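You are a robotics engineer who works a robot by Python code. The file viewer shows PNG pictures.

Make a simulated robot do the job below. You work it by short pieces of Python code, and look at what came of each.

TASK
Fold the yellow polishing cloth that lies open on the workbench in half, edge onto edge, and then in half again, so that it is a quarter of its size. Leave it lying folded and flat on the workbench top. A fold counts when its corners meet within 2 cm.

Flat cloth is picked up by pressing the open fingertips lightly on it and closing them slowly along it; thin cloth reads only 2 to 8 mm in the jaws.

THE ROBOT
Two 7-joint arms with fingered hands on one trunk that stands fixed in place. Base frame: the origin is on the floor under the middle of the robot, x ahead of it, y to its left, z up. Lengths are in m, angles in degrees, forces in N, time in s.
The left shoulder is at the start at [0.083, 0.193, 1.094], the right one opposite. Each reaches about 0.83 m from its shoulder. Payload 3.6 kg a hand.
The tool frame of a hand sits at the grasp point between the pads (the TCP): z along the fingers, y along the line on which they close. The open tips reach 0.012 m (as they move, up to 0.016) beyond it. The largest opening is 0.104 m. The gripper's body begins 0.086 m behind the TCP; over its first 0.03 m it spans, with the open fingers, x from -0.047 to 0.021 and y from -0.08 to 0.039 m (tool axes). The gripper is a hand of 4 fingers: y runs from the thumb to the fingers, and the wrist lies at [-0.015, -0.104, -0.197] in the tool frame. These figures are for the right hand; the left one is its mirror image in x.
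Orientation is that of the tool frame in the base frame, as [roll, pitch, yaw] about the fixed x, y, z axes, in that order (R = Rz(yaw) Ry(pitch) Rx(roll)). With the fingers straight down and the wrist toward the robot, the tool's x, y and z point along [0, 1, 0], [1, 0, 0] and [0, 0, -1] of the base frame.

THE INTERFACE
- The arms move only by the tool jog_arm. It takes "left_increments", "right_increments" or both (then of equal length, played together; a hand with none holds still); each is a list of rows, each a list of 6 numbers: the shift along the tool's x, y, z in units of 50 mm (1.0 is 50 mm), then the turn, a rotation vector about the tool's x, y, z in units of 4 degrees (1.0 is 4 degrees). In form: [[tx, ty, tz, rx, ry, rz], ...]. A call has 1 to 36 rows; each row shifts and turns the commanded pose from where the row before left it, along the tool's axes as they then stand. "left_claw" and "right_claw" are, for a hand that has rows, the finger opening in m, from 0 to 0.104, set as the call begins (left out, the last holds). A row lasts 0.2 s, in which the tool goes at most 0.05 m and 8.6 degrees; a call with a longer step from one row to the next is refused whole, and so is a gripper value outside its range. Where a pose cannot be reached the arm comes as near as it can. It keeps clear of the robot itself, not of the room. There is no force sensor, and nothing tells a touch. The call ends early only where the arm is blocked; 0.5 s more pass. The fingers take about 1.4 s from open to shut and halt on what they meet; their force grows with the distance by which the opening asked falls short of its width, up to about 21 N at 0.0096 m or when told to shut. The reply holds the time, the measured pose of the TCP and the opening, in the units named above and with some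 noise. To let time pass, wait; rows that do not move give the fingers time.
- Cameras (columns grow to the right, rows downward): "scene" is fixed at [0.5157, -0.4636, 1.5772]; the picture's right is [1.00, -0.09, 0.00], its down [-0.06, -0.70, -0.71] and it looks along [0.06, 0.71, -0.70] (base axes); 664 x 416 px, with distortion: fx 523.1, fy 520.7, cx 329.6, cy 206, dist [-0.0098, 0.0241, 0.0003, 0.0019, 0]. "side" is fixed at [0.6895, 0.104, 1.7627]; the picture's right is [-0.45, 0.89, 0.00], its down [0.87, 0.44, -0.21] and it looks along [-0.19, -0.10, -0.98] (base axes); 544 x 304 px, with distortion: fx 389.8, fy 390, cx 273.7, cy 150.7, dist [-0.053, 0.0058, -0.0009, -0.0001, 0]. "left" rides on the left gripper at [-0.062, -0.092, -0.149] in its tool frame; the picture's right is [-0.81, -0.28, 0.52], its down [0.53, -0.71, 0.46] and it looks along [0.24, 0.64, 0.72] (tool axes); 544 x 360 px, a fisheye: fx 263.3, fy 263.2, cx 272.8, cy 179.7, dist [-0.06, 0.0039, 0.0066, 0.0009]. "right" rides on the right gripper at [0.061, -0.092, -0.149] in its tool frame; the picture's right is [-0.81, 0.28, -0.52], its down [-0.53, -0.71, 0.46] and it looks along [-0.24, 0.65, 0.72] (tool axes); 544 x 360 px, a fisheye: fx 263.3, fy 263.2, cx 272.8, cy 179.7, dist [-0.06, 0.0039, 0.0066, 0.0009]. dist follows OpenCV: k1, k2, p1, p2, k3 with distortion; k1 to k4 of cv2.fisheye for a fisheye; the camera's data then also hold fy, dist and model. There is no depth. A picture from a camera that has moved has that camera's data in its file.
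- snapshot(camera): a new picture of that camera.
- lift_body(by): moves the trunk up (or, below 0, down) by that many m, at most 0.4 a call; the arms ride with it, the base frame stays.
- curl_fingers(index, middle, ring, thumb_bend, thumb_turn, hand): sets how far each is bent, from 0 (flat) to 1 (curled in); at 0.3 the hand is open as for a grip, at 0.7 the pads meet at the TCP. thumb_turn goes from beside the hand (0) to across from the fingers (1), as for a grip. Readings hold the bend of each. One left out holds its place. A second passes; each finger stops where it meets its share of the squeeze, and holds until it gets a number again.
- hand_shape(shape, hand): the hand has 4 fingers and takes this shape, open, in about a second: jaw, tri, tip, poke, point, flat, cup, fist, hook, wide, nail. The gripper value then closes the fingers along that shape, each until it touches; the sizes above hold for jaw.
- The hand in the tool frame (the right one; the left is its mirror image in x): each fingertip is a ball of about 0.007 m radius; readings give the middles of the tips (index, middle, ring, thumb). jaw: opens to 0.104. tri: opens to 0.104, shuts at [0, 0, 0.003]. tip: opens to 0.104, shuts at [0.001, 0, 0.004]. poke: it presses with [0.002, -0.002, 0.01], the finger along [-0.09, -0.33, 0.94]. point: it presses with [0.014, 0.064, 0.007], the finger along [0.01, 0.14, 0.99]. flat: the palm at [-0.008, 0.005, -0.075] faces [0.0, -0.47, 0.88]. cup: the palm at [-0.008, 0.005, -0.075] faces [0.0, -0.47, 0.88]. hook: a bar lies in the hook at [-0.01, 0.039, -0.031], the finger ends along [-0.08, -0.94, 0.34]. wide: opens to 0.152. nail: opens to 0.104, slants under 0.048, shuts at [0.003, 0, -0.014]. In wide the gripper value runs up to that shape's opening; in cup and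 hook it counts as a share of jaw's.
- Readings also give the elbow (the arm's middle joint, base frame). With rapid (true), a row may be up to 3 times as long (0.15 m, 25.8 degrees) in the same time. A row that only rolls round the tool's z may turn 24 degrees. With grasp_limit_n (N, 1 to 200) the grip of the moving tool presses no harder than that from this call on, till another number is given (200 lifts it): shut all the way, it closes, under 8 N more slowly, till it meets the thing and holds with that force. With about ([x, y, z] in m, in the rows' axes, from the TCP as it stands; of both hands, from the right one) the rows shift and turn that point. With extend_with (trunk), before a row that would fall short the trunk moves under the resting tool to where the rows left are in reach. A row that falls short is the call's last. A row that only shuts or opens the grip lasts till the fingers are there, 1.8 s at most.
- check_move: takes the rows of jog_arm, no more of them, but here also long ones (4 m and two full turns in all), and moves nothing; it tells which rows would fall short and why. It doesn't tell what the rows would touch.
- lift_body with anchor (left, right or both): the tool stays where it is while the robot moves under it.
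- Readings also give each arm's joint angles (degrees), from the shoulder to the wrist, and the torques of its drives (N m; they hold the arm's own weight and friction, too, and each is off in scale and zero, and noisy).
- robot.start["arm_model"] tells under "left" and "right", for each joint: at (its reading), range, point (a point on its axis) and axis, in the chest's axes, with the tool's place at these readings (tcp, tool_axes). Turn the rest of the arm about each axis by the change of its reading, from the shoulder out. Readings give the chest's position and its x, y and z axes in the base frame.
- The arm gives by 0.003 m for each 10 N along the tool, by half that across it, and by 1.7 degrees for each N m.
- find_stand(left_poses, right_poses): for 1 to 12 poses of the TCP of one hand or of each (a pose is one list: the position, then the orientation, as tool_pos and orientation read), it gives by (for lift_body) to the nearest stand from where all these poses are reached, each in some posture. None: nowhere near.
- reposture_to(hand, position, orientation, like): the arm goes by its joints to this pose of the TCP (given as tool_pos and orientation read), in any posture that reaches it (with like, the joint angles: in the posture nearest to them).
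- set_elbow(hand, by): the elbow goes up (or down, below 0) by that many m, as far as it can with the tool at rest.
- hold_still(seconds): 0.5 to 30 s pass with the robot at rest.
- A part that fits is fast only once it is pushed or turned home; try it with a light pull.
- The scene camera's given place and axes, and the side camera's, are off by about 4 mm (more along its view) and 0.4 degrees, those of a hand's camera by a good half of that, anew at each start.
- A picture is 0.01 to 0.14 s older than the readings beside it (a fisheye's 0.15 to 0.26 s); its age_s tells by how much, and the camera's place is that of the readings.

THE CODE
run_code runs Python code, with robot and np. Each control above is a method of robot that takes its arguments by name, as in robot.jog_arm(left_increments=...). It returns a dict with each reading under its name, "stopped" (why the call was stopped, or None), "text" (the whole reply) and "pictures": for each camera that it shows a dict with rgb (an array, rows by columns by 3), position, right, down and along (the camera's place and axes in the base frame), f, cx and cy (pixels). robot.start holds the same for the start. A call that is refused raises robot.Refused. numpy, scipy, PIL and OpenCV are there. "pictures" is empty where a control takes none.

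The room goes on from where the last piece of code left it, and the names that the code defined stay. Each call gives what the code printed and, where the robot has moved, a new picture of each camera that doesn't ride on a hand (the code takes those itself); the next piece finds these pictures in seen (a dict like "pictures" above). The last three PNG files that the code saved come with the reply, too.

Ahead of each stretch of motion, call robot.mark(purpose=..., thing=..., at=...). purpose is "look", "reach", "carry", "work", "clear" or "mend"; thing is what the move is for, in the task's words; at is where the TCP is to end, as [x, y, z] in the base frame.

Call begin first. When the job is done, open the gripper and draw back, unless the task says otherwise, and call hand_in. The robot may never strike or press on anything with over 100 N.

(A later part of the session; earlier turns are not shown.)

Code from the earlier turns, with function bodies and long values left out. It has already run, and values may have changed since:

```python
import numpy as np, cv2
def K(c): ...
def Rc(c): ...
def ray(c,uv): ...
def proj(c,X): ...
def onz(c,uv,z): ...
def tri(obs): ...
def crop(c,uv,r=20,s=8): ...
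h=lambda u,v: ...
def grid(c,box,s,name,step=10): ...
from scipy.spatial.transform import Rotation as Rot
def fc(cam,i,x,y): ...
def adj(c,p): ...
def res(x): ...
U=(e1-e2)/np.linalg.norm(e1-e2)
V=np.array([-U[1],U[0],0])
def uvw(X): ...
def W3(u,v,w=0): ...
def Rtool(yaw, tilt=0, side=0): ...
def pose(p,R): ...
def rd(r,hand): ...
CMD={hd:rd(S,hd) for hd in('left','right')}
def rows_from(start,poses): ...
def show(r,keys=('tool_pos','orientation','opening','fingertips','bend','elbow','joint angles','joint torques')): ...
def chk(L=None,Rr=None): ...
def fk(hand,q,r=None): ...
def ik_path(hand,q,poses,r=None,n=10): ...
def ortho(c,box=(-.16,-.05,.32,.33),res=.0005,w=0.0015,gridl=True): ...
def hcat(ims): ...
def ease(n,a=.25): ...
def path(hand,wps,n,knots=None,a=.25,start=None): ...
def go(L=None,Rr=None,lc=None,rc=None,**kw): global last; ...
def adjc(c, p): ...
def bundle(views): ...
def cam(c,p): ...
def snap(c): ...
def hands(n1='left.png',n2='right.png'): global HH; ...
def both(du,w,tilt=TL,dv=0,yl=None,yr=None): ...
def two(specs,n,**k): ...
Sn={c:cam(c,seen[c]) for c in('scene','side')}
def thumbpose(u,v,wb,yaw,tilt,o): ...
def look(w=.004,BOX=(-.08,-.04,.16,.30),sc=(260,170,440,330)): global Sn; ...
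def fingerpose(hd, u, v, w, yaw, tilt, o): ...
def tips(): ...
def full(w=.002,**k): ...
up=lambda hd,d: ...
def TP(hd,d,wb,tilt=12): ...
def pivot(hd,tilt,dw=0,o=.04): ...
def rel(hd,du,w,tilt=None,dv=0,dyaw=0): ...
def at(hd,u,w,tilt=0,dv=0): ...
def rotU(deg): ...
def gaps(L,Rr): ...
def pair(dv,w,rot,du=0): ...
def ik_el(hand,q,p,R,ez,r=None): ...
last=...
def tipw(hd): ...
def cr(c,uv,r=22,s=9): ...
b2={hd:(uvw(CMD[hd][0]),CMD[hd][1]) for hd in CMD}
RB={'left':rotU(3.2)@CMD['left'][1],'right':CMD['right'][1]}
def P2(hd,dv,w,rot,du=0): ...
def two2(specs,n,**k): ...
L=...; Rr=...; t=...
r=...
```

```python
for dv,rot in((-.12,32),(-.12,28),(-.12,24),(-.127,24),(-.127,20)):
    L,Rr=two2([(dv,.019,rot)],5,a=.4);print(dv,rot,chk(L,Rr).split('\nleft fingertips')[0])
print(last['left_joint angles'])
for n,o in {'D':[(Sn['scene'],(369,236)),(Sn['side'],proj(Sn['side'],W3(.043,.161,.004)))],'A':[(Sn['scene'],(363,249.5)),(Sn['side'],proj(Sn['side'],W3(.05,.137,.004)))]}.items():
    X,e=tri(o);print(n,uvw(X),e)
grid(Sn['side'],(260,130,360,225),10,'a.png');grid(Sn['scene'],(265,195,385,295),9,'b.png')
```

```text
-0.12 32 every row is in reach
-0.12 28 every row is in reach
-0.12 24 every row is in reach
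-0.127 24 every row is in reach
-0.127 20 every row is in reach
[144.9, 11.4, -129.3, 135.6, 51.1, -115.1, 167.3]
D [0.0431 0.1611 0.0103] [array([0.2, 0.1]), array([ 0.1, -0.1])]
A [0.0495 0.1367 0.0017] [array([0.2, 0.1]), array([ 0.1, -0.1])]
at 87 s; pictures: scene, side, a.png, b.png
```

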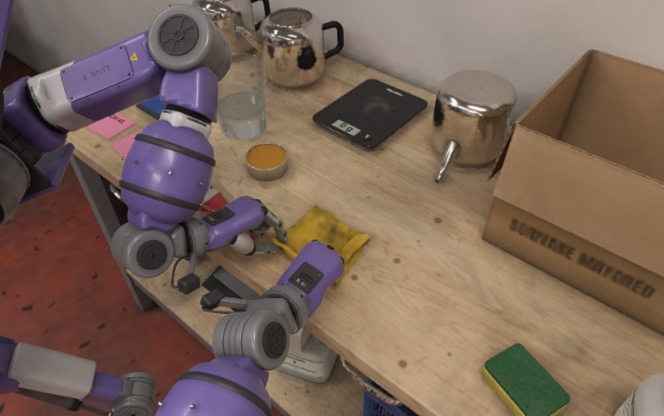

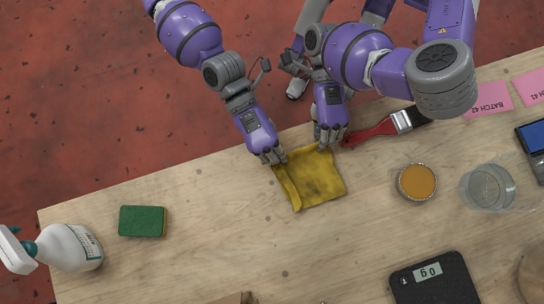

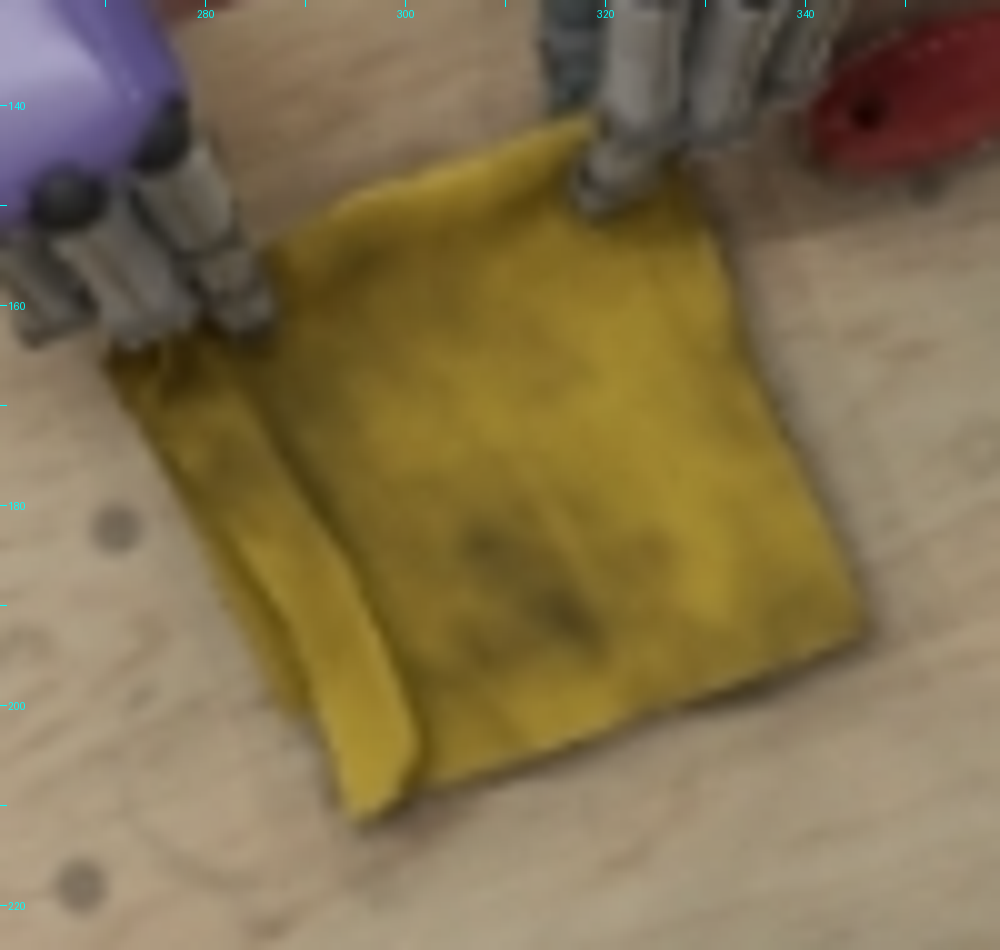

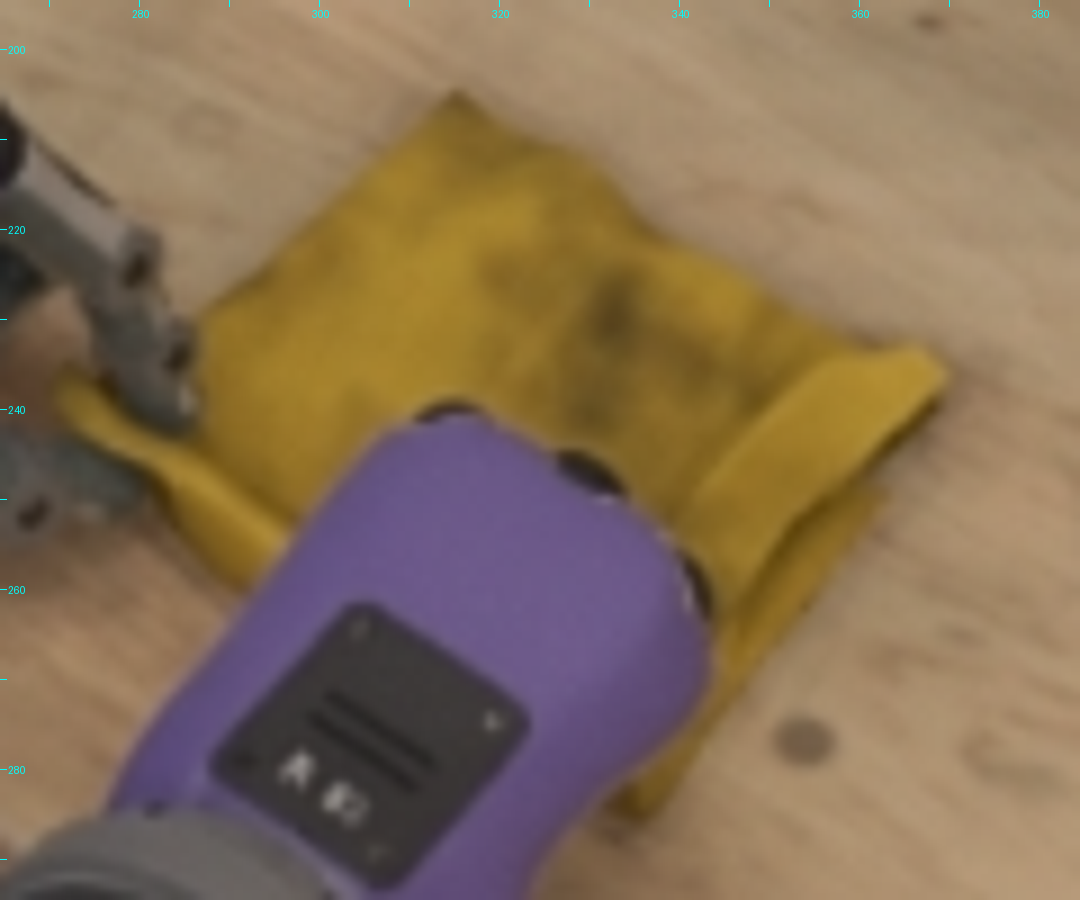

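```python
L,Rr=two2([(-.12,.021,31)],6,a=.4)
r=go(L,Rr);show(r,('opening','elbow','joint torques'));full(.004,BOX=(-.10,-.04,.14,.24),sc=(240,150,420,320))
grid(Sn['scene'],(255,195,385,305),8,'b.png')
```

```text
t 88.3 stopped None chest [0.0615, -0.0002, 1.1243]
  left opening 0.0071
  left elbow [0.3756, 0.2079, 1.2186]
  left joint torques [14.75, 2.14, 3.32, -0.51, -0.08, -0.5, 0.23]
  left uvw [-0.0553  0.0198  0.0235] err [-0.0002  0.0003  0.0015] [ 0.2944 -0.2044 -0.1052]
  right opening 0.0
  right elbow [0.2957, -0.4, 1.0287]
  right joint torques [12.9, 1.25, 7.49, 1.66, -0.19, -0.83, 0.0]
  right uvw [0.035  0.0196 0.0229] err [0.0011 0.0011 0.0029] [ 0.528  -0.0828 -0.2336]
left tips [[-0.0533, 0.0266, 0.025], [-0.0783, -0.0117, 0.0683], [-0.0971, -0.0126, 0.0701], [-0.0539, 0.0139, 0.0169]]
right tips [[0.0307, 0.0256, 0.0229], [0.0583, -0.0111, 0.0682], [0.0758, -0.0148, 0.0689], [0.0331, 0.0127, 0.0148]]
at 88 s; pictures: scene, side, a.png, c.png, b.png
```

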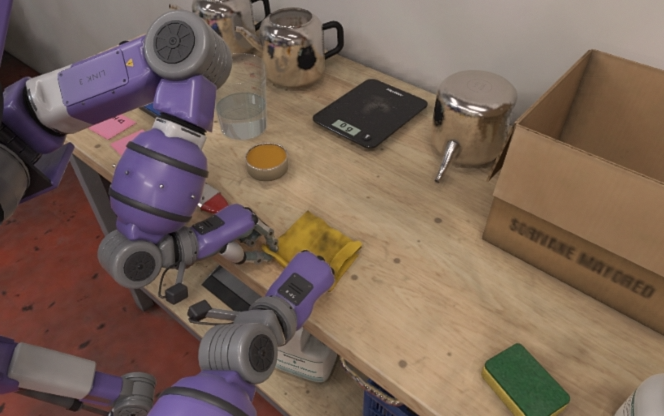

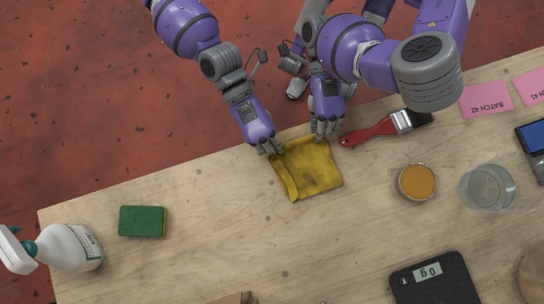

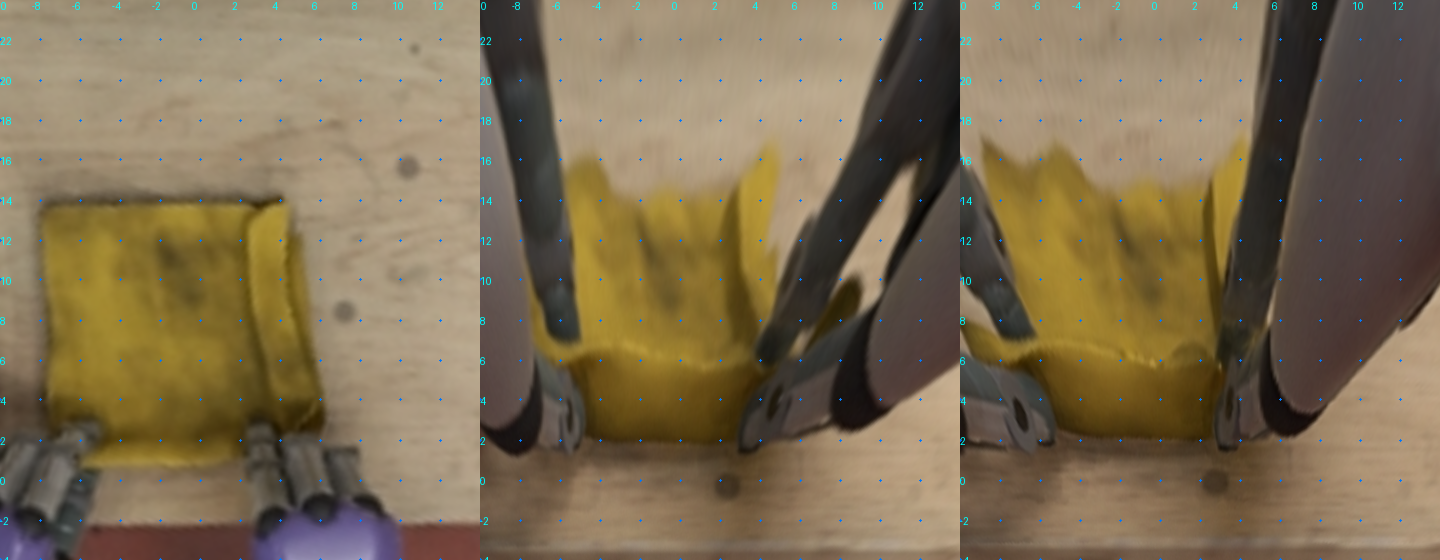

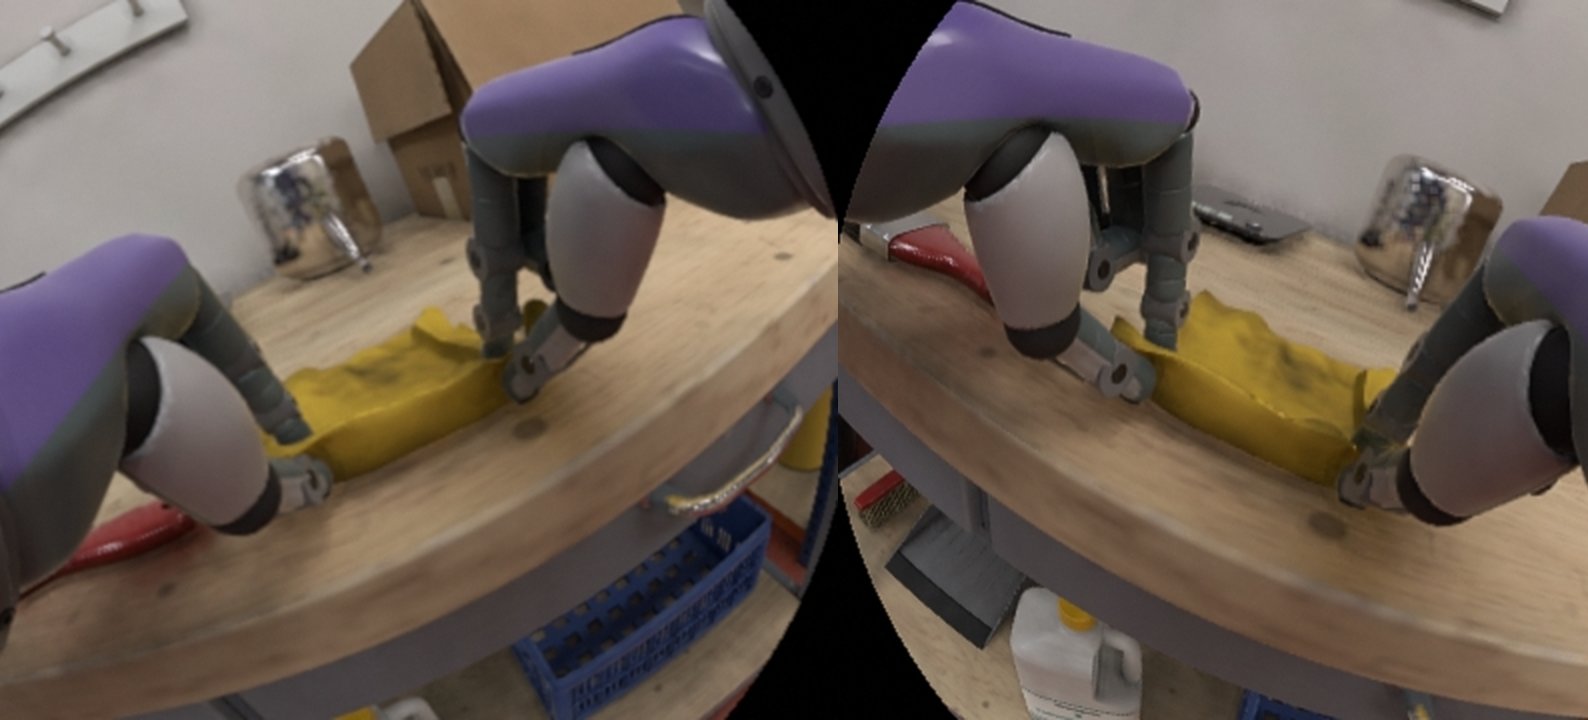

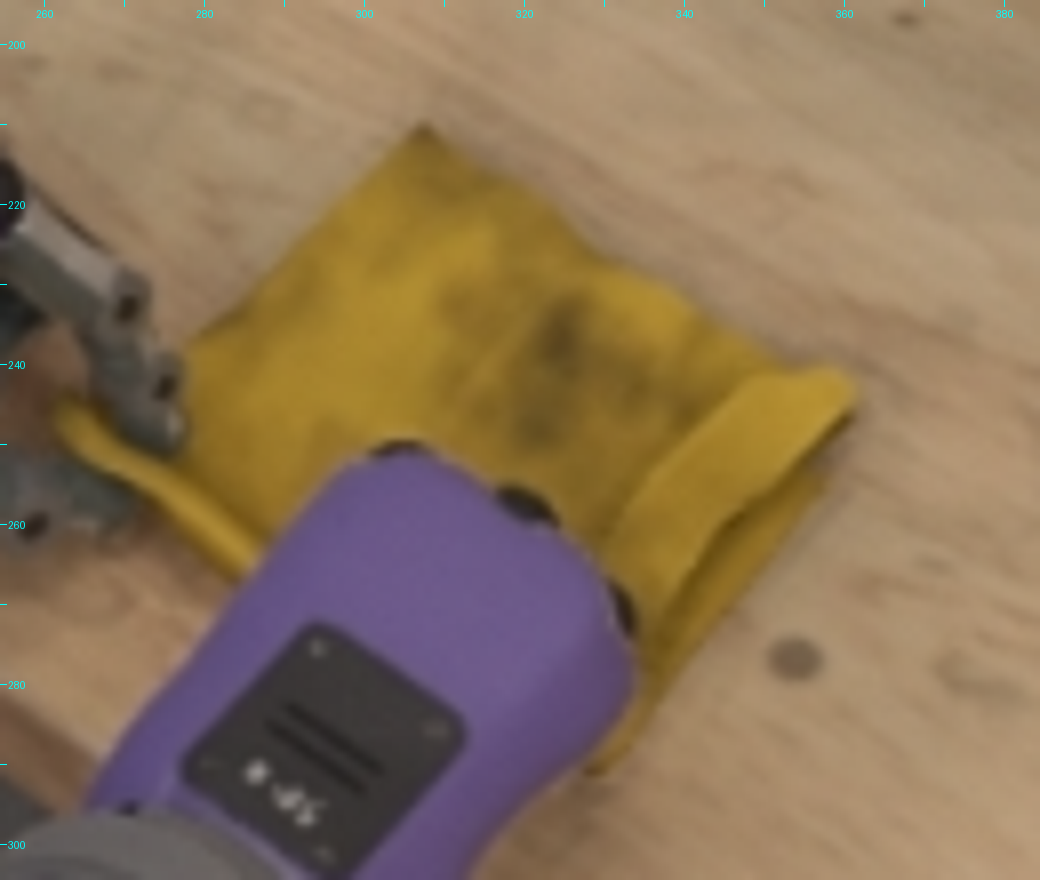

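```python
def P3(hd,dv,w,rot,xl=0,du=0):
    p,R=P2(hd,dv,w,rot,du)
    return p,R@Rot.from_euler('y',-xl if hd=='left' else xl,degrees=True).as_matrix()
def two3(specs,n,**k):
    return [path(hd,[P3(hd,s[0],s[1],s[2],s[3] if hd=='left' else s[4]) for s in specs],n,**k) for hd in('left','right')]
for rot in(45,55,65,75):
    for xl in(0,12,25,35):
        L,Rr=two3([(-.128,.04,rot,xl,0)],10,a=.3);print(rot,xl,chk(L,Rr).split('\nleft fingertips')[0][:230])
for rot in(55,65,75):
    print(rot,robot.find_stand(left_poses=[pose(*P3('left',-.128,.04,rot,0))],right_poses=[pose(*P3('right',-.128,.04,rot,0))])['by'])
```

```text
45 0 every row is in reach
45 12 left hand would fall short: row 3 (row 3: joint 6, 7 at its end (1 is at the shoulder); short by 0.003 m and 3.0 degrees; another posture of the arm reaches the last pose; with extend_with the robot looks for a place from which th
45 25 left hand would fall short: row 4, 5, 6, 7 (row 4: joint 6, 7 at its end (1 is at the shoulder); short by 0.003 m and 4.0 degrees; the last pose is in reach with the trunk moved by 0.05 m; with extend_with the robot looks for a pl
45 35 left hand would fall short: row 3, 4, 5, 6, 7, 8 (row 3: joint 6, 7 at its end (1 is at the shoulder); short by 0.002 m and 4.0 degrees; the last pose is in reach with the trunk moved by 0.05 m; with extend_with the robot looks fo
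55 0 every row is in reach
55 12 left hand would fall short: row 4, 5, 6, 7 (row 4: joint 6, 7 at its end (1 is at the shoulder); short by 0.003 m and 3.0 degrees; another posture of the arm reaches the last pose; with extend_with the robot looks for a place from
55 25 left hand would fall short: row 3, 4, 5, 6, 7, 8 (row 3: joint 6, 7 at its end (1 is at the shoulder); short by 0.002 m and 3.0 degrees; another posture of the arm reaches the last pose; with extend_with the robot looks for a plac
55 35 left hand would fall short: row 3, 4, 5, 6, 7, 8 (row 3: joint 6, 7 at its end (1 is at the shoulder); short by 0.002 m and 4.0 degrees; another posture of the arm reaches the last pose; with extend_with the robot looks for a plac
65 0 left hand would fall short: row 3, 4, 5, 6, 7, 8 (row 3: joint 6, 7 at its end (1 is at the shoulder); short by 0.002 m and 3.0 degrees; another posture of the arm reaches the last pose; with extend_with the robot looks for a plac
65 12 left hand would fall short: row 3, 4, 5, 6, 7, 8 (row 3: joint 6, 7 at its end (1 is at the shoulder); short by 0.002 m and 4.0 degrees; another posture of the arm reaches the last pose; with extend_with the robot looks for a plac
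65 25 left hand would fall short: row 2, 3, 4, 5, 6, 7, 8 (row 2: joint 6, 7 at its end (1 is at the shoulder); short by 0.002 m and 3.0 degrees; another posture of the arm reaches the last pose; with extend_with the robot looks for a p
65 35 left hand would fall short: row 2, 3, 4, 5, 6, 7, 8 (row 2: joint 6, 7 at its end (1 is at the shoulder); short by 0.002 m and 4.0 degrees; another posture of the arm reaches the last pose; with extend_with the robot looks for a p
75 0 left hand would fall short: row 2, 3, 4, 5, 6, 7, 8 (row 2: joint 6, 7 at its end (1 is at the shoulder); short by 0.002 m and 3.0 degrees; another posture of the arm reaches the last pose; with extend_with the robot looks for a p
75 12 left hand would fall short: row 2, 3, 4, 5, 6, 7, 8 (row 2: joint 6, 7 at its end (1 is at the shoulder); short by 0.002 m and 3.0 degrees; another posture of the arm reaches the last pose; with extend_with the robot looks for a p
75 25 left hand would fall short: row 2, 3, 4, 5, 6, 7, 8, 9 (row 2: joint 6, 7 at its end (1 is at the shoulder); short by 0.002 m and 4.0 degrees; another posture of the arm reaches the last pose; with extend_with the robot looks for 
75 35 left hand would fall short: row 2, 3, 4, 5, 6, 7, 8, 9 (row 2: joint 6, 7 at its end (1 is at the shoulder); short by 0.002 m and 4.0 degrees; another posture of the arm reaches the last pose; with extend_with the robot looks for 
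55 0.0
65 0.0
75 0.0
at 88 s; pictures: scene, side
```

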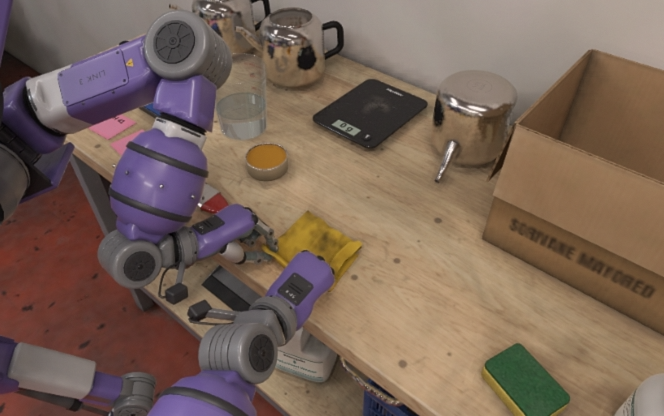

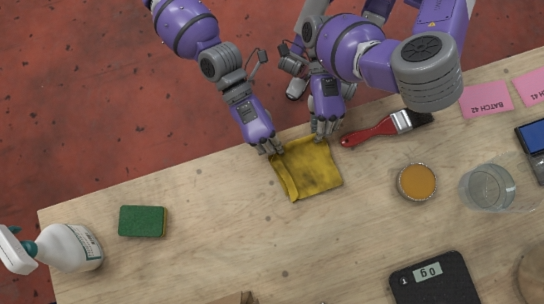

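```python
print(CMD)
tips()
full(0.004,BOX=(-0.14,-0.04,0.12,0.20))
```

```text
{'left': (array([0.4559, 0.0971, 0.9242]), array([[-0.5716,  0.6216,  0.5356],
       [ 0.7963,  0.5778,  0.1792],
       [-0.198 ,  0.5289, -0.8253]])), 'right': (array([0.5181, 0.0321, 0.9222]), array([[-0.7692,  0.6128,  0.1811],
       [ 0.6004,  0.5961,  0.5332],
       [ 0.2188,  0.5188, -0.8264]]))}
left tips [[-0.0533, 0.0266, 0.025], [-0.0783, -0.0117, 0.0683], [-0.0971, -0.0126, 0.0701], [-0.0539, 0.0139, 0.0169]]
right tips [[0.0307, 0.0256, 0.0229], [0.0583, -0.0111, 0.0682], [0.0758, -0.0148, 0.0689], [0.0331, 0.0127, 0.0148]]
left tips [[-0.0533, 0.0266, 0.025], [-0.0783, -0.0117, 0.0683], [-0.0971, -0.0126, 0.0701], [-0.0539, 0.0139, 0.0169]]
right tips [[0.0307, 0.0256, 0.0229], [0.0583, -0.0111, 0.0682], [0.0758, -0.0148, 0.0689], [0.0331, 0.0127, 0.0148]]
at 88 s; pictures: a.png, b.png, c.png
```

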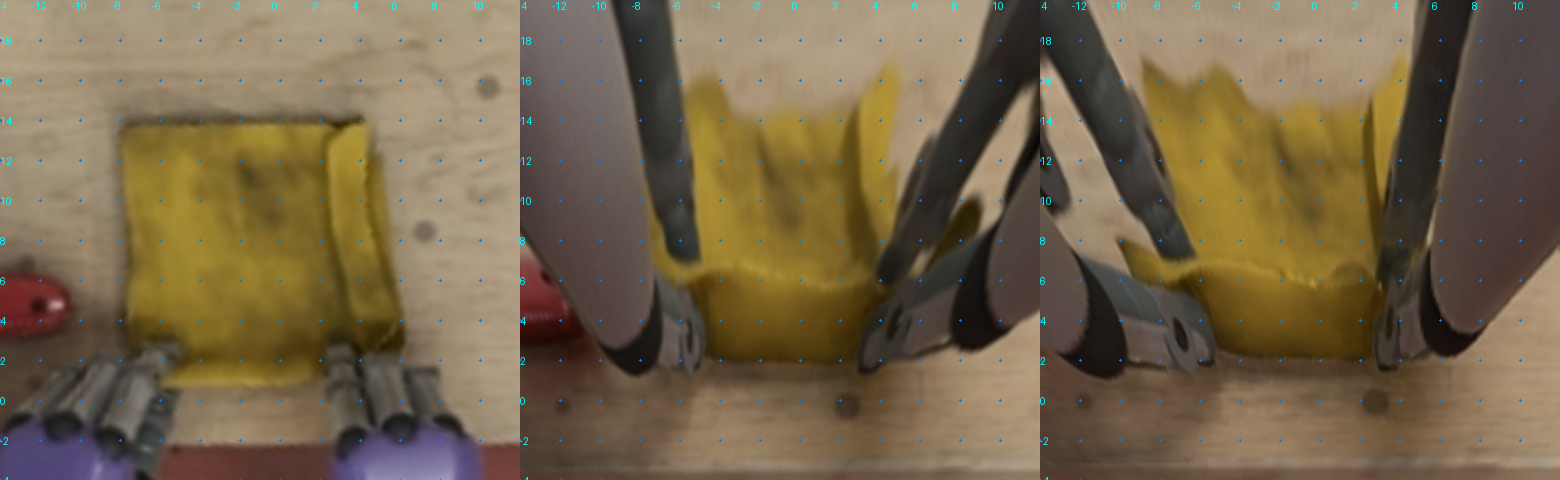

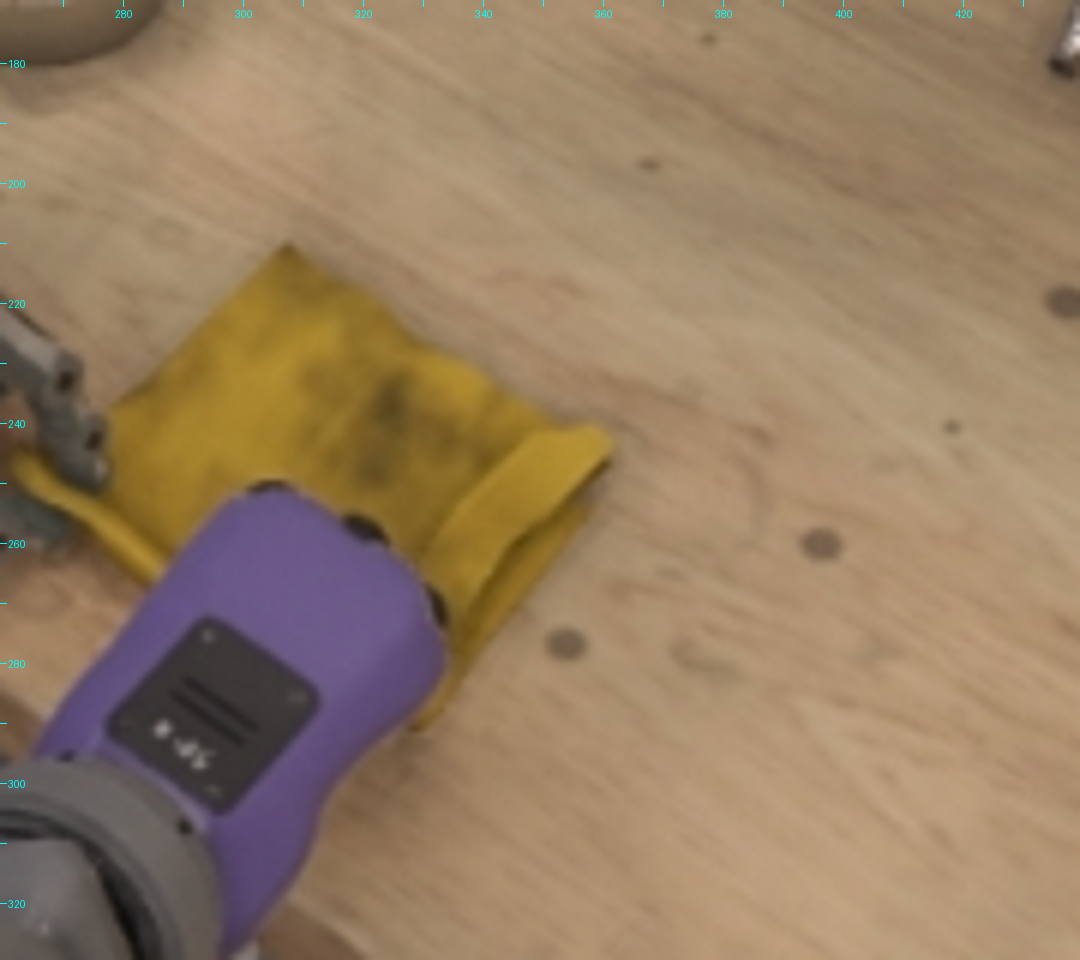

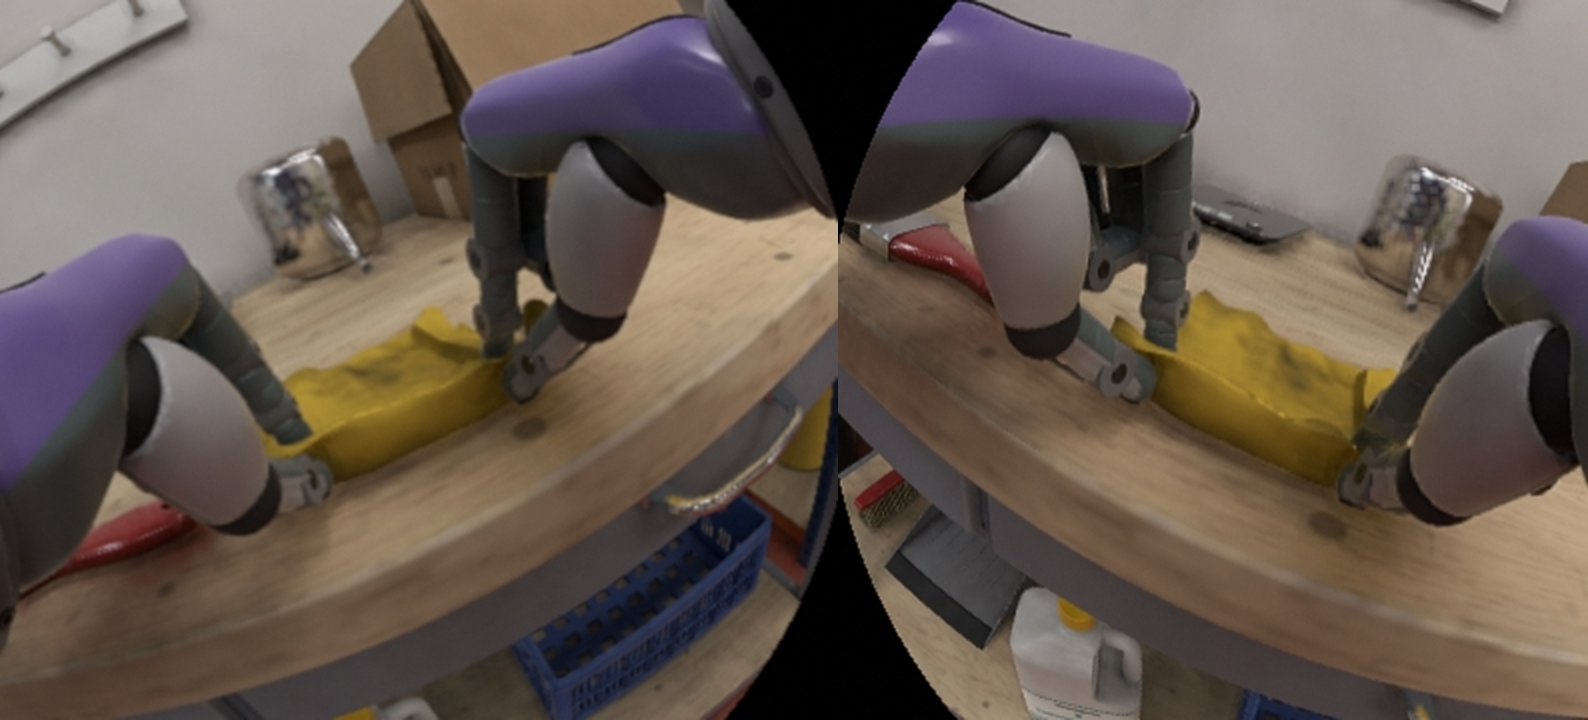

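```python
L,Rr=two3([(-.128,.04,55,0,0)],10,a=.3)
print(gaps(L,Rr).min(0), chk(L,Rr))
robot.mark(purpose='work',thing='yellow polishing cloth (second fold)',at=L[-1][0].tolist())
r=go(L,Rr)
show(r,keys=('opening','elbow','joint angles'))
full(0.004,BOX=(-0.14,-0.04,0.12,0.20))
```

```text
[0.0474 0.1362 0.1371 0.2197] every row is in reach
left fingertips at the last pose, as now bent (base frame): [[0.457, 0.094, 0.949], [0.402, 0.074, 0.973], [0.387, 0.086, 0.973], [0.449, 0.088, 0.936]]
right fingertips at the last pose, as now bent (base frame): [[0.515, 0.035, 0.945], [0.497, -0.022, 0.972], [0.506, -0.036, 0.972], [0.51, 0.027, 0.933]]
t 91.0 stopped None chest [0.0637, -0.0004, 1.12]
  left opening 0.0071
  left elbow [0.367, 0.1774, 1.2345]
  left joint angles [148.7, 1.3, -131.6, 134.1, 58.2, -115.7, 172.3]
  left uvw [-0.0481  0.024   0.0325] err [ 0.0136  0.0038 -0.0085] [-11.2347  13.2684  -0.4507]
  right opening 0.0
  right elbow [0.235, -0.3996, 0.9391]
  right joint angles [70.3, 46.2, -56.3, 118.2, -154.4, 5.6, -139.9]
  right uvw [0.0354 0.0122 0.0414] err [0.0018 0.0013 0.0024] [0.5137 0.084  0.0961]
left tips [[-0.0459, 0.0306, 0.0347], [-0.0705, -0.012, 0.0741], [-0.0892, -0.0129, 0.0761], [-0.0469, 0.0189, 0.0252]]
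right tips [[0.0311, 0.0178, 0.0439], [0.0589, -0.0341, 0.0704], [0.0764, -0.0376, 0.0695], [0.0333, 0.0104, 0.032]]
at 91 s; pictures: scene, side, a.png, b.png, c.png
```

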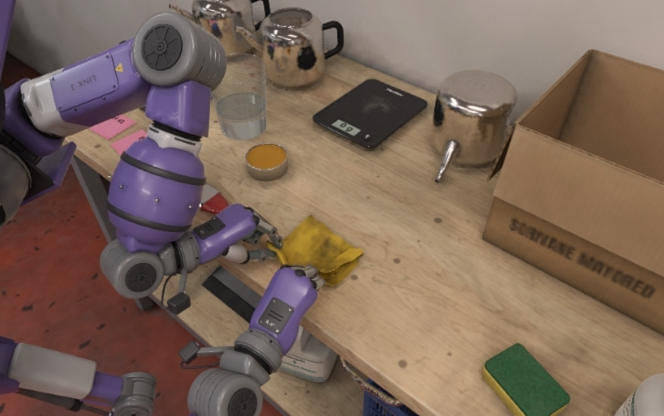

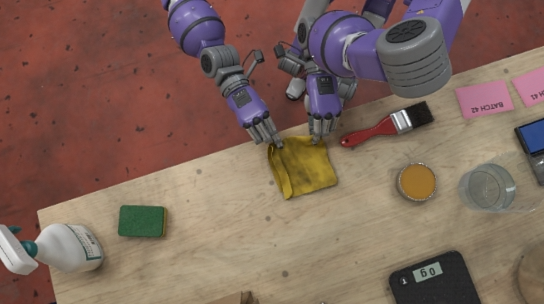

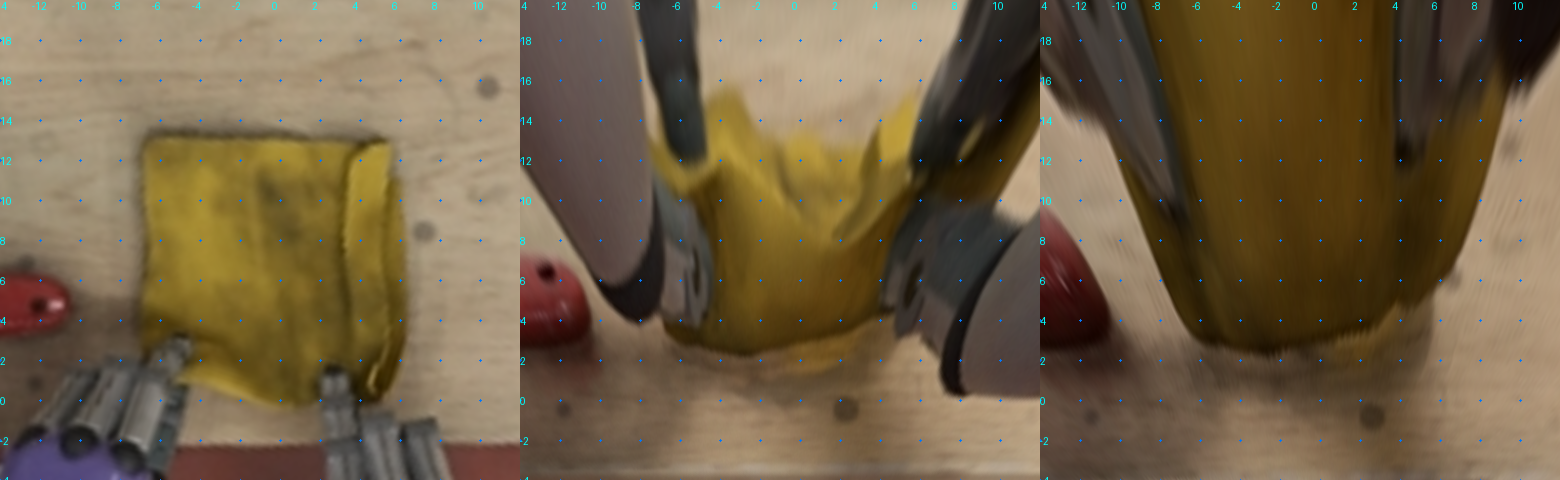

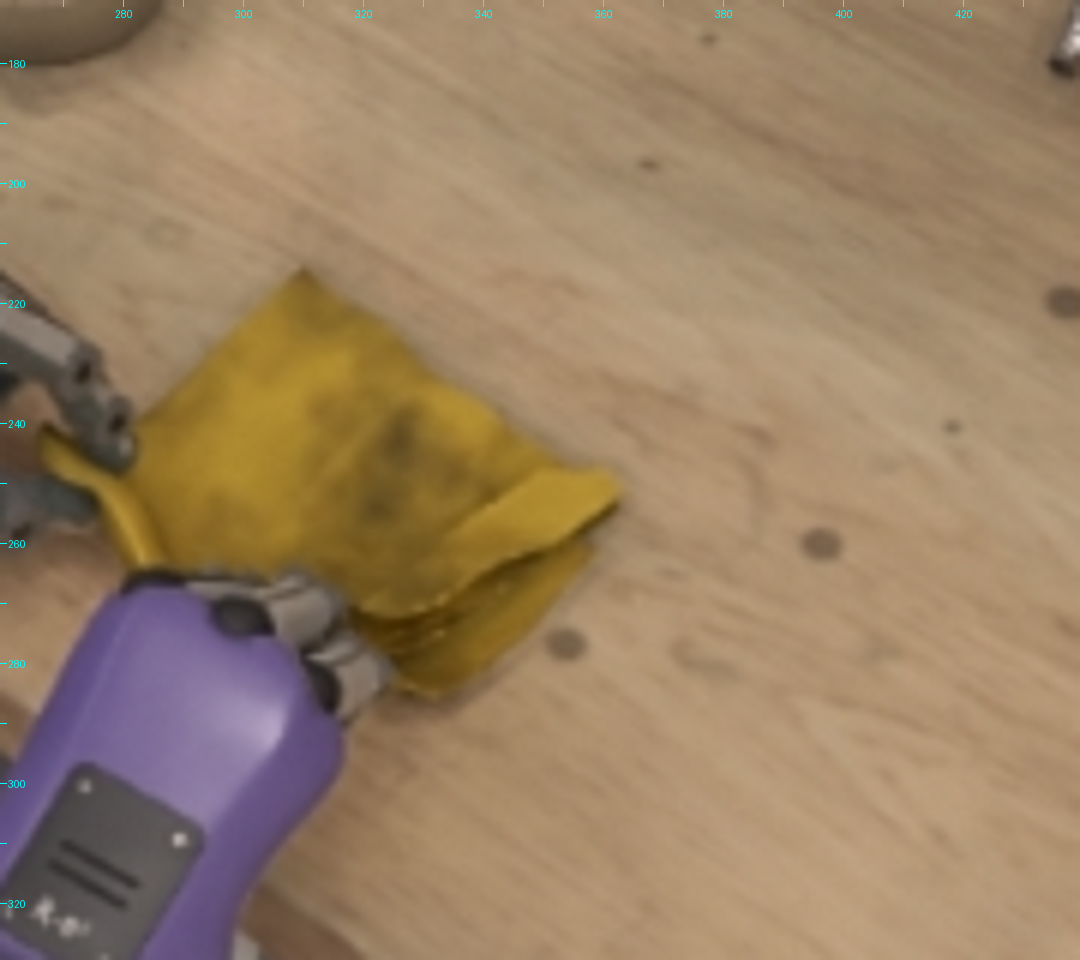

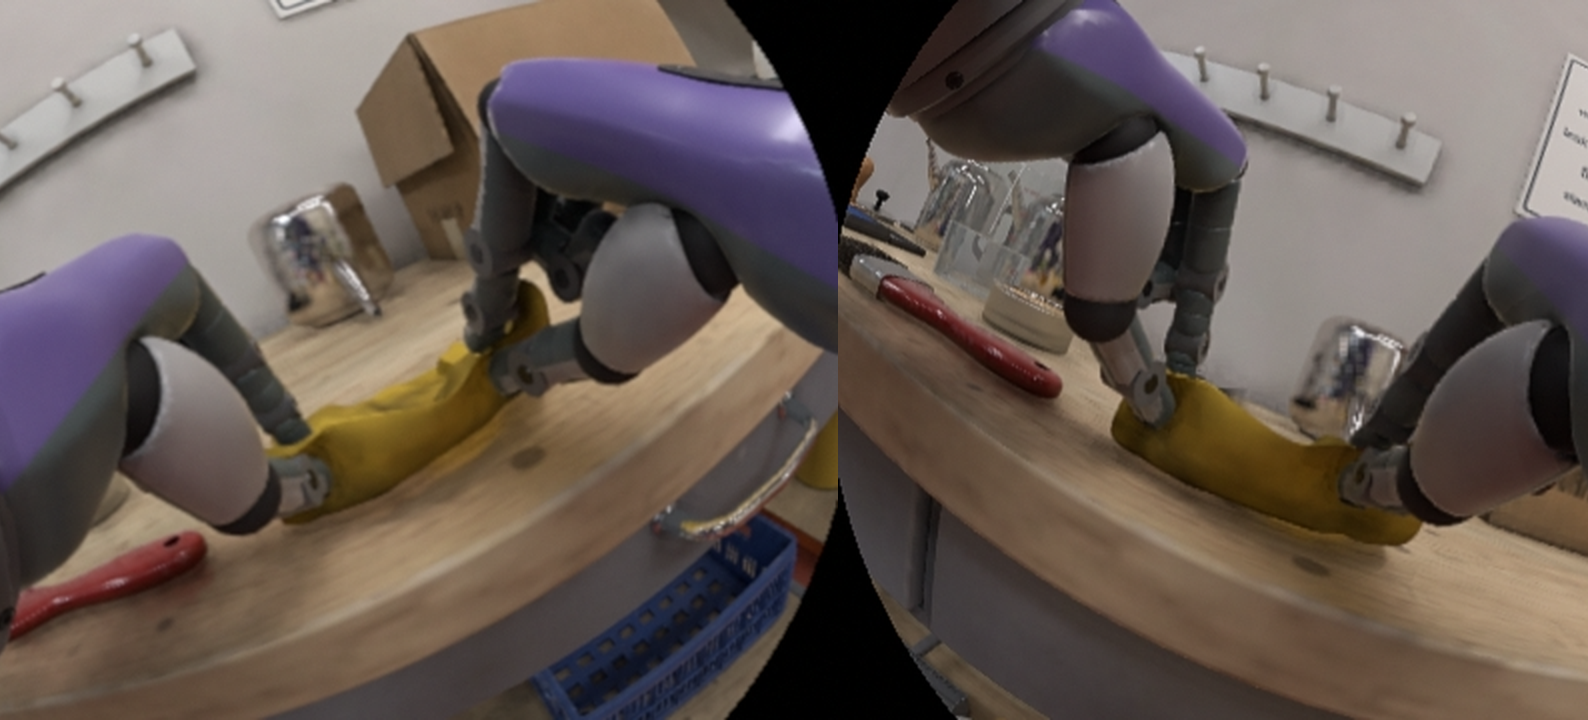

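```python
def avg(c,n=6):
    cs=[snap(c) for _ in range(n)]
    o=dict(cs[0]);o['rgb']=np.mean([x['rgb'].astype(float) for x in cs],0).round().astype(np.uint8);return o
Sn={c:avg(c) for c in('scene','side')}
grid(Sn['scene'],(290,205,375,295),12,'a.png')
grid(Sn['side'],(258,128,346,208),12,'b.png')
print(robot.start['arm_model']['left'])
```

```text
{'at': [128.17, 57.58, -42.03, 117.08, 83.66, -115.17, 51.06], 'range': [[-66.0, 170.0], [-23.0, 147.0], [-147.0, 147.0], [2.0, 144.0], [-164.0, 164.0], [-115.0, 115.0], [-172.0, 172.0]], 'point': [[0.02, 0.1246, 0.0], [0.02, 0.1926, 0.0], [0.0595, 0.2716, 0.031], [0.1511, 0.4455, 0.1306], [0.143, 0.3978, 0.2143], [0.1028, 0.2599, 0.3474], [0.1545, 0.2599, 0.3286]], 'axis': [[0.0, -1.0, 0.0], [-0.618, 0.0, 0.7862], [-0.4215, -0.8441, -0.3313], [0.9067, -0.3982, -0.1389], [0.2049, 0.7039, -0.6801], [-0.2662, -0.6286, -0.7308], [-0.9396, 0.0, 0.3422]], 'slides': [False, False, False, False, False, False, False], 'tcp': [0.2978, 0.2449, 0.2389], 'tool_axes': [[0.0, 1.0, -0.0002], [0.8388, 0.0001, 0.5444], [0.5444, -0.0001, -0.8388]]}
at 91 s; pictures: a.png, b.png
```

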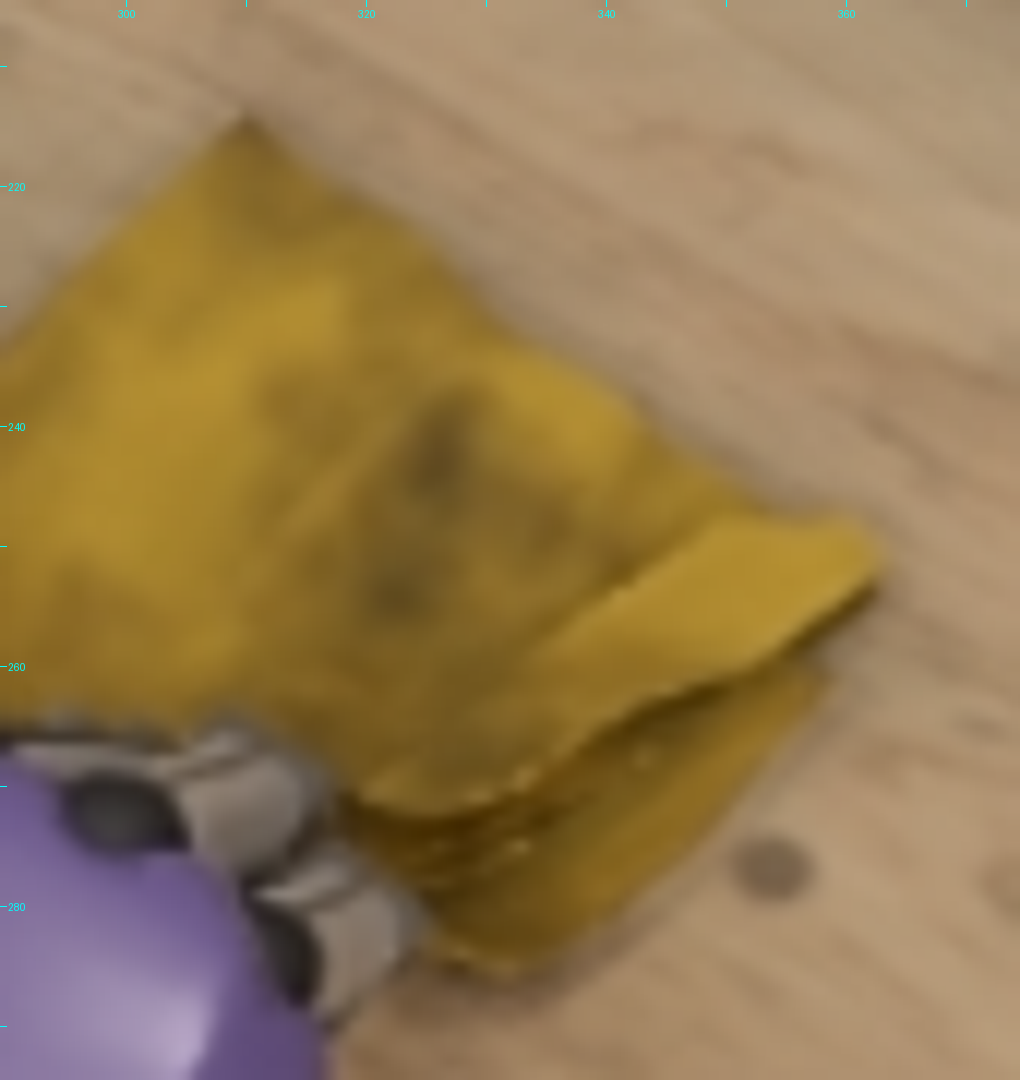

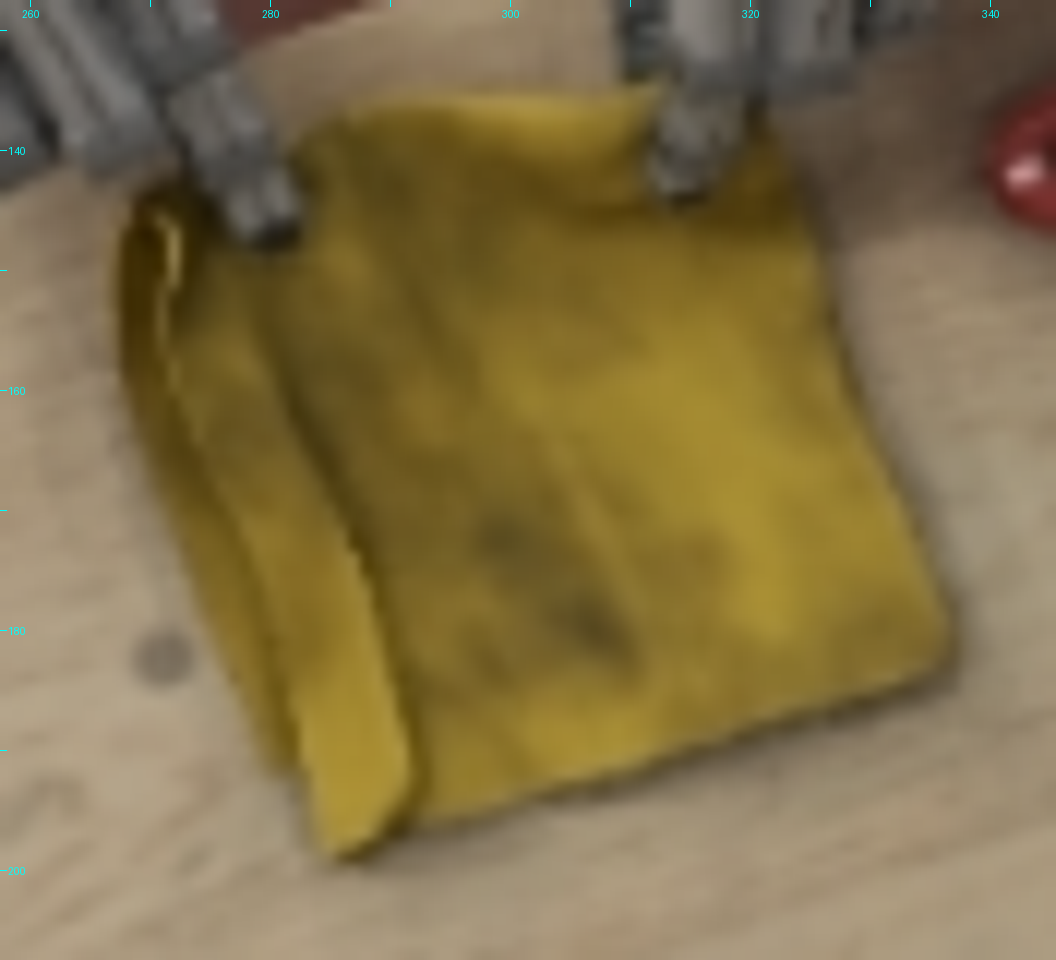

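```python
for n,a,b in [('D',(363.3,251),(285,198.8)),('A',(358.3,261.3),(280.3,191.8)),('F',(310,214.3),(336,183)),('ridge',(349,248),(291.5,192))]:
    X,e=tri([(Sn['scene'],np.array(a)),(Sn['side'],np.array(b))]);print(n,uvw(X).round(4),e)
```

```text
D [0.0549 0.1289 0.0092] [array([-0.2, -0. ]), array([-0.1,  0.1])]
A [0.0593 0.1104 0.003 ] [array([-0.1, -0. ]), array([-0. ,  0.1])]
F [-0.0633  0.1312  0.0163] [array([0.7, 0.2]), array([ 0.4, -0.4])]
ridge [0.0351 0.1185 0.0107] [array([0.9, 0.2]), array([ 0.5, -0.5])]
at 91 s; pictures: none, as the robot has not moved
```

```python
pR,RR=rd(last,'right');pL,RL=rd(last,'left')
for n,a,b in [('pin',(388.5,189),(260,242.5)),('knuckle',(425,178),(297,247))]:
    X,e=tri([(HH['left'],np.array(a)),(HH['right'],np.array(b))]);print('R',n,uvw(X).round(4),(RR.T@(X-pR)).round(4),e)
for n,a,b in [('pin',(284,241),(157,191)),('knuckle',(248,252),(131,157))]:
    X,e=tri([(HH['left'],np.array(a)),(HH['right'],np.array(b))]);print('L',n,uvw(X).round(4),(RL.T@(X-pL)).round(4),e)
print(np.degrees(Rot.from_matrix(RL@RB['left'].T).as_rotvec())@np.c_[U,V,[0,0,1]])
print(b2)
```

```text
R pin [ 0.029  -0.0123  0.0346] [ 0.0101 -0.0196 -0.0142] [array([ 0.3, -0.8]), array([-0.9,  0.3])]
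R knuckle [ 0.0432 -0.0387  0.0421] [ 0.0029 -0.0281 -0.043 ] [array([ 1.6, -3.4]), array([-3.8,  1.3])]
L pin [-0.0414 -0.0148  0.0378] [-0.0147 -0.0266 -0.0255] [array([ 0.8, -1.9]), array([-1.9,  0.4])]
L knuckle [-0.057  -0.0363  0.0506] [-0.0055 -0.0363 -0.0519] [array([ 1.4, -2.9]), array([-2.7,  0.4])]
[37.6671  1.0434 -1.0586]
{'left': (array([-0.055 ,  0.1397,  0.0078]), array([[-0.6697,  0.7284,  0.1447],
       [ 0.6987,  0.684 , -0.2097],
       [-0.2517, -0.0393, -0.967 ]])), 'right': (array([0.035 , 0.138 , 0.0071]), array([[-0.677 ,  0.7157, -0.1717],
       [ 0.6921,  0.6984,  0.1822],
       [ 0.2503,  0.0045, -0.9682]]))}
at 91 s; pictures: none, as the robot has not moved
```

```python
grid(Sn['scene'],(205,195,325,300),9,'a.png')
CMDold=dict(CMD)
CMD['left']=(pL-np.array([0,0,.001]),RL)
print(uvw(pL))
for rotl in(38,31,25,20):
    L=path('left',[P2('left',-.140,.018,(37.7+rotl)/2),P2('left',-.163,.009,rotl)],10,a=.3)
    print(rotl,chk(L,None).split('\n')[0:3])
    o=ik_path('left',last['left_joint angles'],L[::3],last,n=3)
    print(o[-1][0].round(1),o[-1][1].round(3),o[-1][3])
```

```text
[-0.0481  0.024   0.0325]
38 ['left hand would fall short: row 2, 3, 4, 5, 6, 7, 9 (row 2: joint 6, 7 at its end (1 is at the shoulder); short by 0.006 m and 1.0 degrees; another posture of the arm reaches the last pose; with extend_with the robot looks for a place from which the rows are in reach)', 'left fingertips at the last pose, as now bent (base frame): [[0.433, 0.07, 0.916], [0.385, 0.057, 0.955], [0.371, 0.07, 0.956], [0.423, 0.062, 0.907]]']
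[ 147.    -4.3 -127.5  132.3   65.3 -115.   172. ] [0.369 0.146 1.224] 0.014894831950424387
31 ['left hand would fall short: row 2, 4, 6 (row 2: joint 6, 7 at its end (1 is at the shoulder); short by 0.006 m and 1.0 degrees; another posture of the arm reaches the last pose; with extend_with the robot looks for a place from which the rows are in reach)', 'left fingertips at the last pose, as now bent (base frame): [[0.433, 0.071, 0.915], [0.388, 0.061, 0.959], [0.374, 0.074, 0.96], [0.422, 0.061, 0.908]]']
[ 144.8    1.6 -124.   134.8   63.1 -115.   172. ] [0.375 0.177 1.215] 0.009082506794953623
25 ['left hand would fall short: row 2, 4 (row 2: joint 6, 7 at its end (1 is at the shoulder); short by 0.005 m and 1.0 degrees; another posture of the arm reaches the last pose; with extend_with the robot looks for a place from which the rows are in reach)', 'left fingertips at the last pose, as now bent (base frame): [[0.433, 0.071, 0.915], [0.392, 0.064, 0.963], [0.378, 0.077, 0.964], [0.422, 0.061, 0.909]]']
[ 142.8    6.  -120.9  136.6   61.9 -115.   172. ] [0.379 0.2   1.206] 0.0038180582167364843
20 ['left hand would fall short: row 3 (row 3: joint 6, 7 at its end (1 is at the shoulder); short by 0.008 m and 2.0 degrees; another posture of the arm reaches the last pose; with extend_with the robot looks for a place from which the rows are in reach)', 'left fingertips at the last pose, as now bent (base frame): [[0.433, 0.071, 0.914], [0.395, 0.067, 0.965], [0.381, 0.08, 0.966], [0.422, 0.06, 0.909]]']
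[ 141.7    9.3 -118.6  137.7   61.7 -113.9  171.9] [0.379 0.217 1.201] 7.900490898732438e-08
at 91 s; pictures: scene, side, a.png
```

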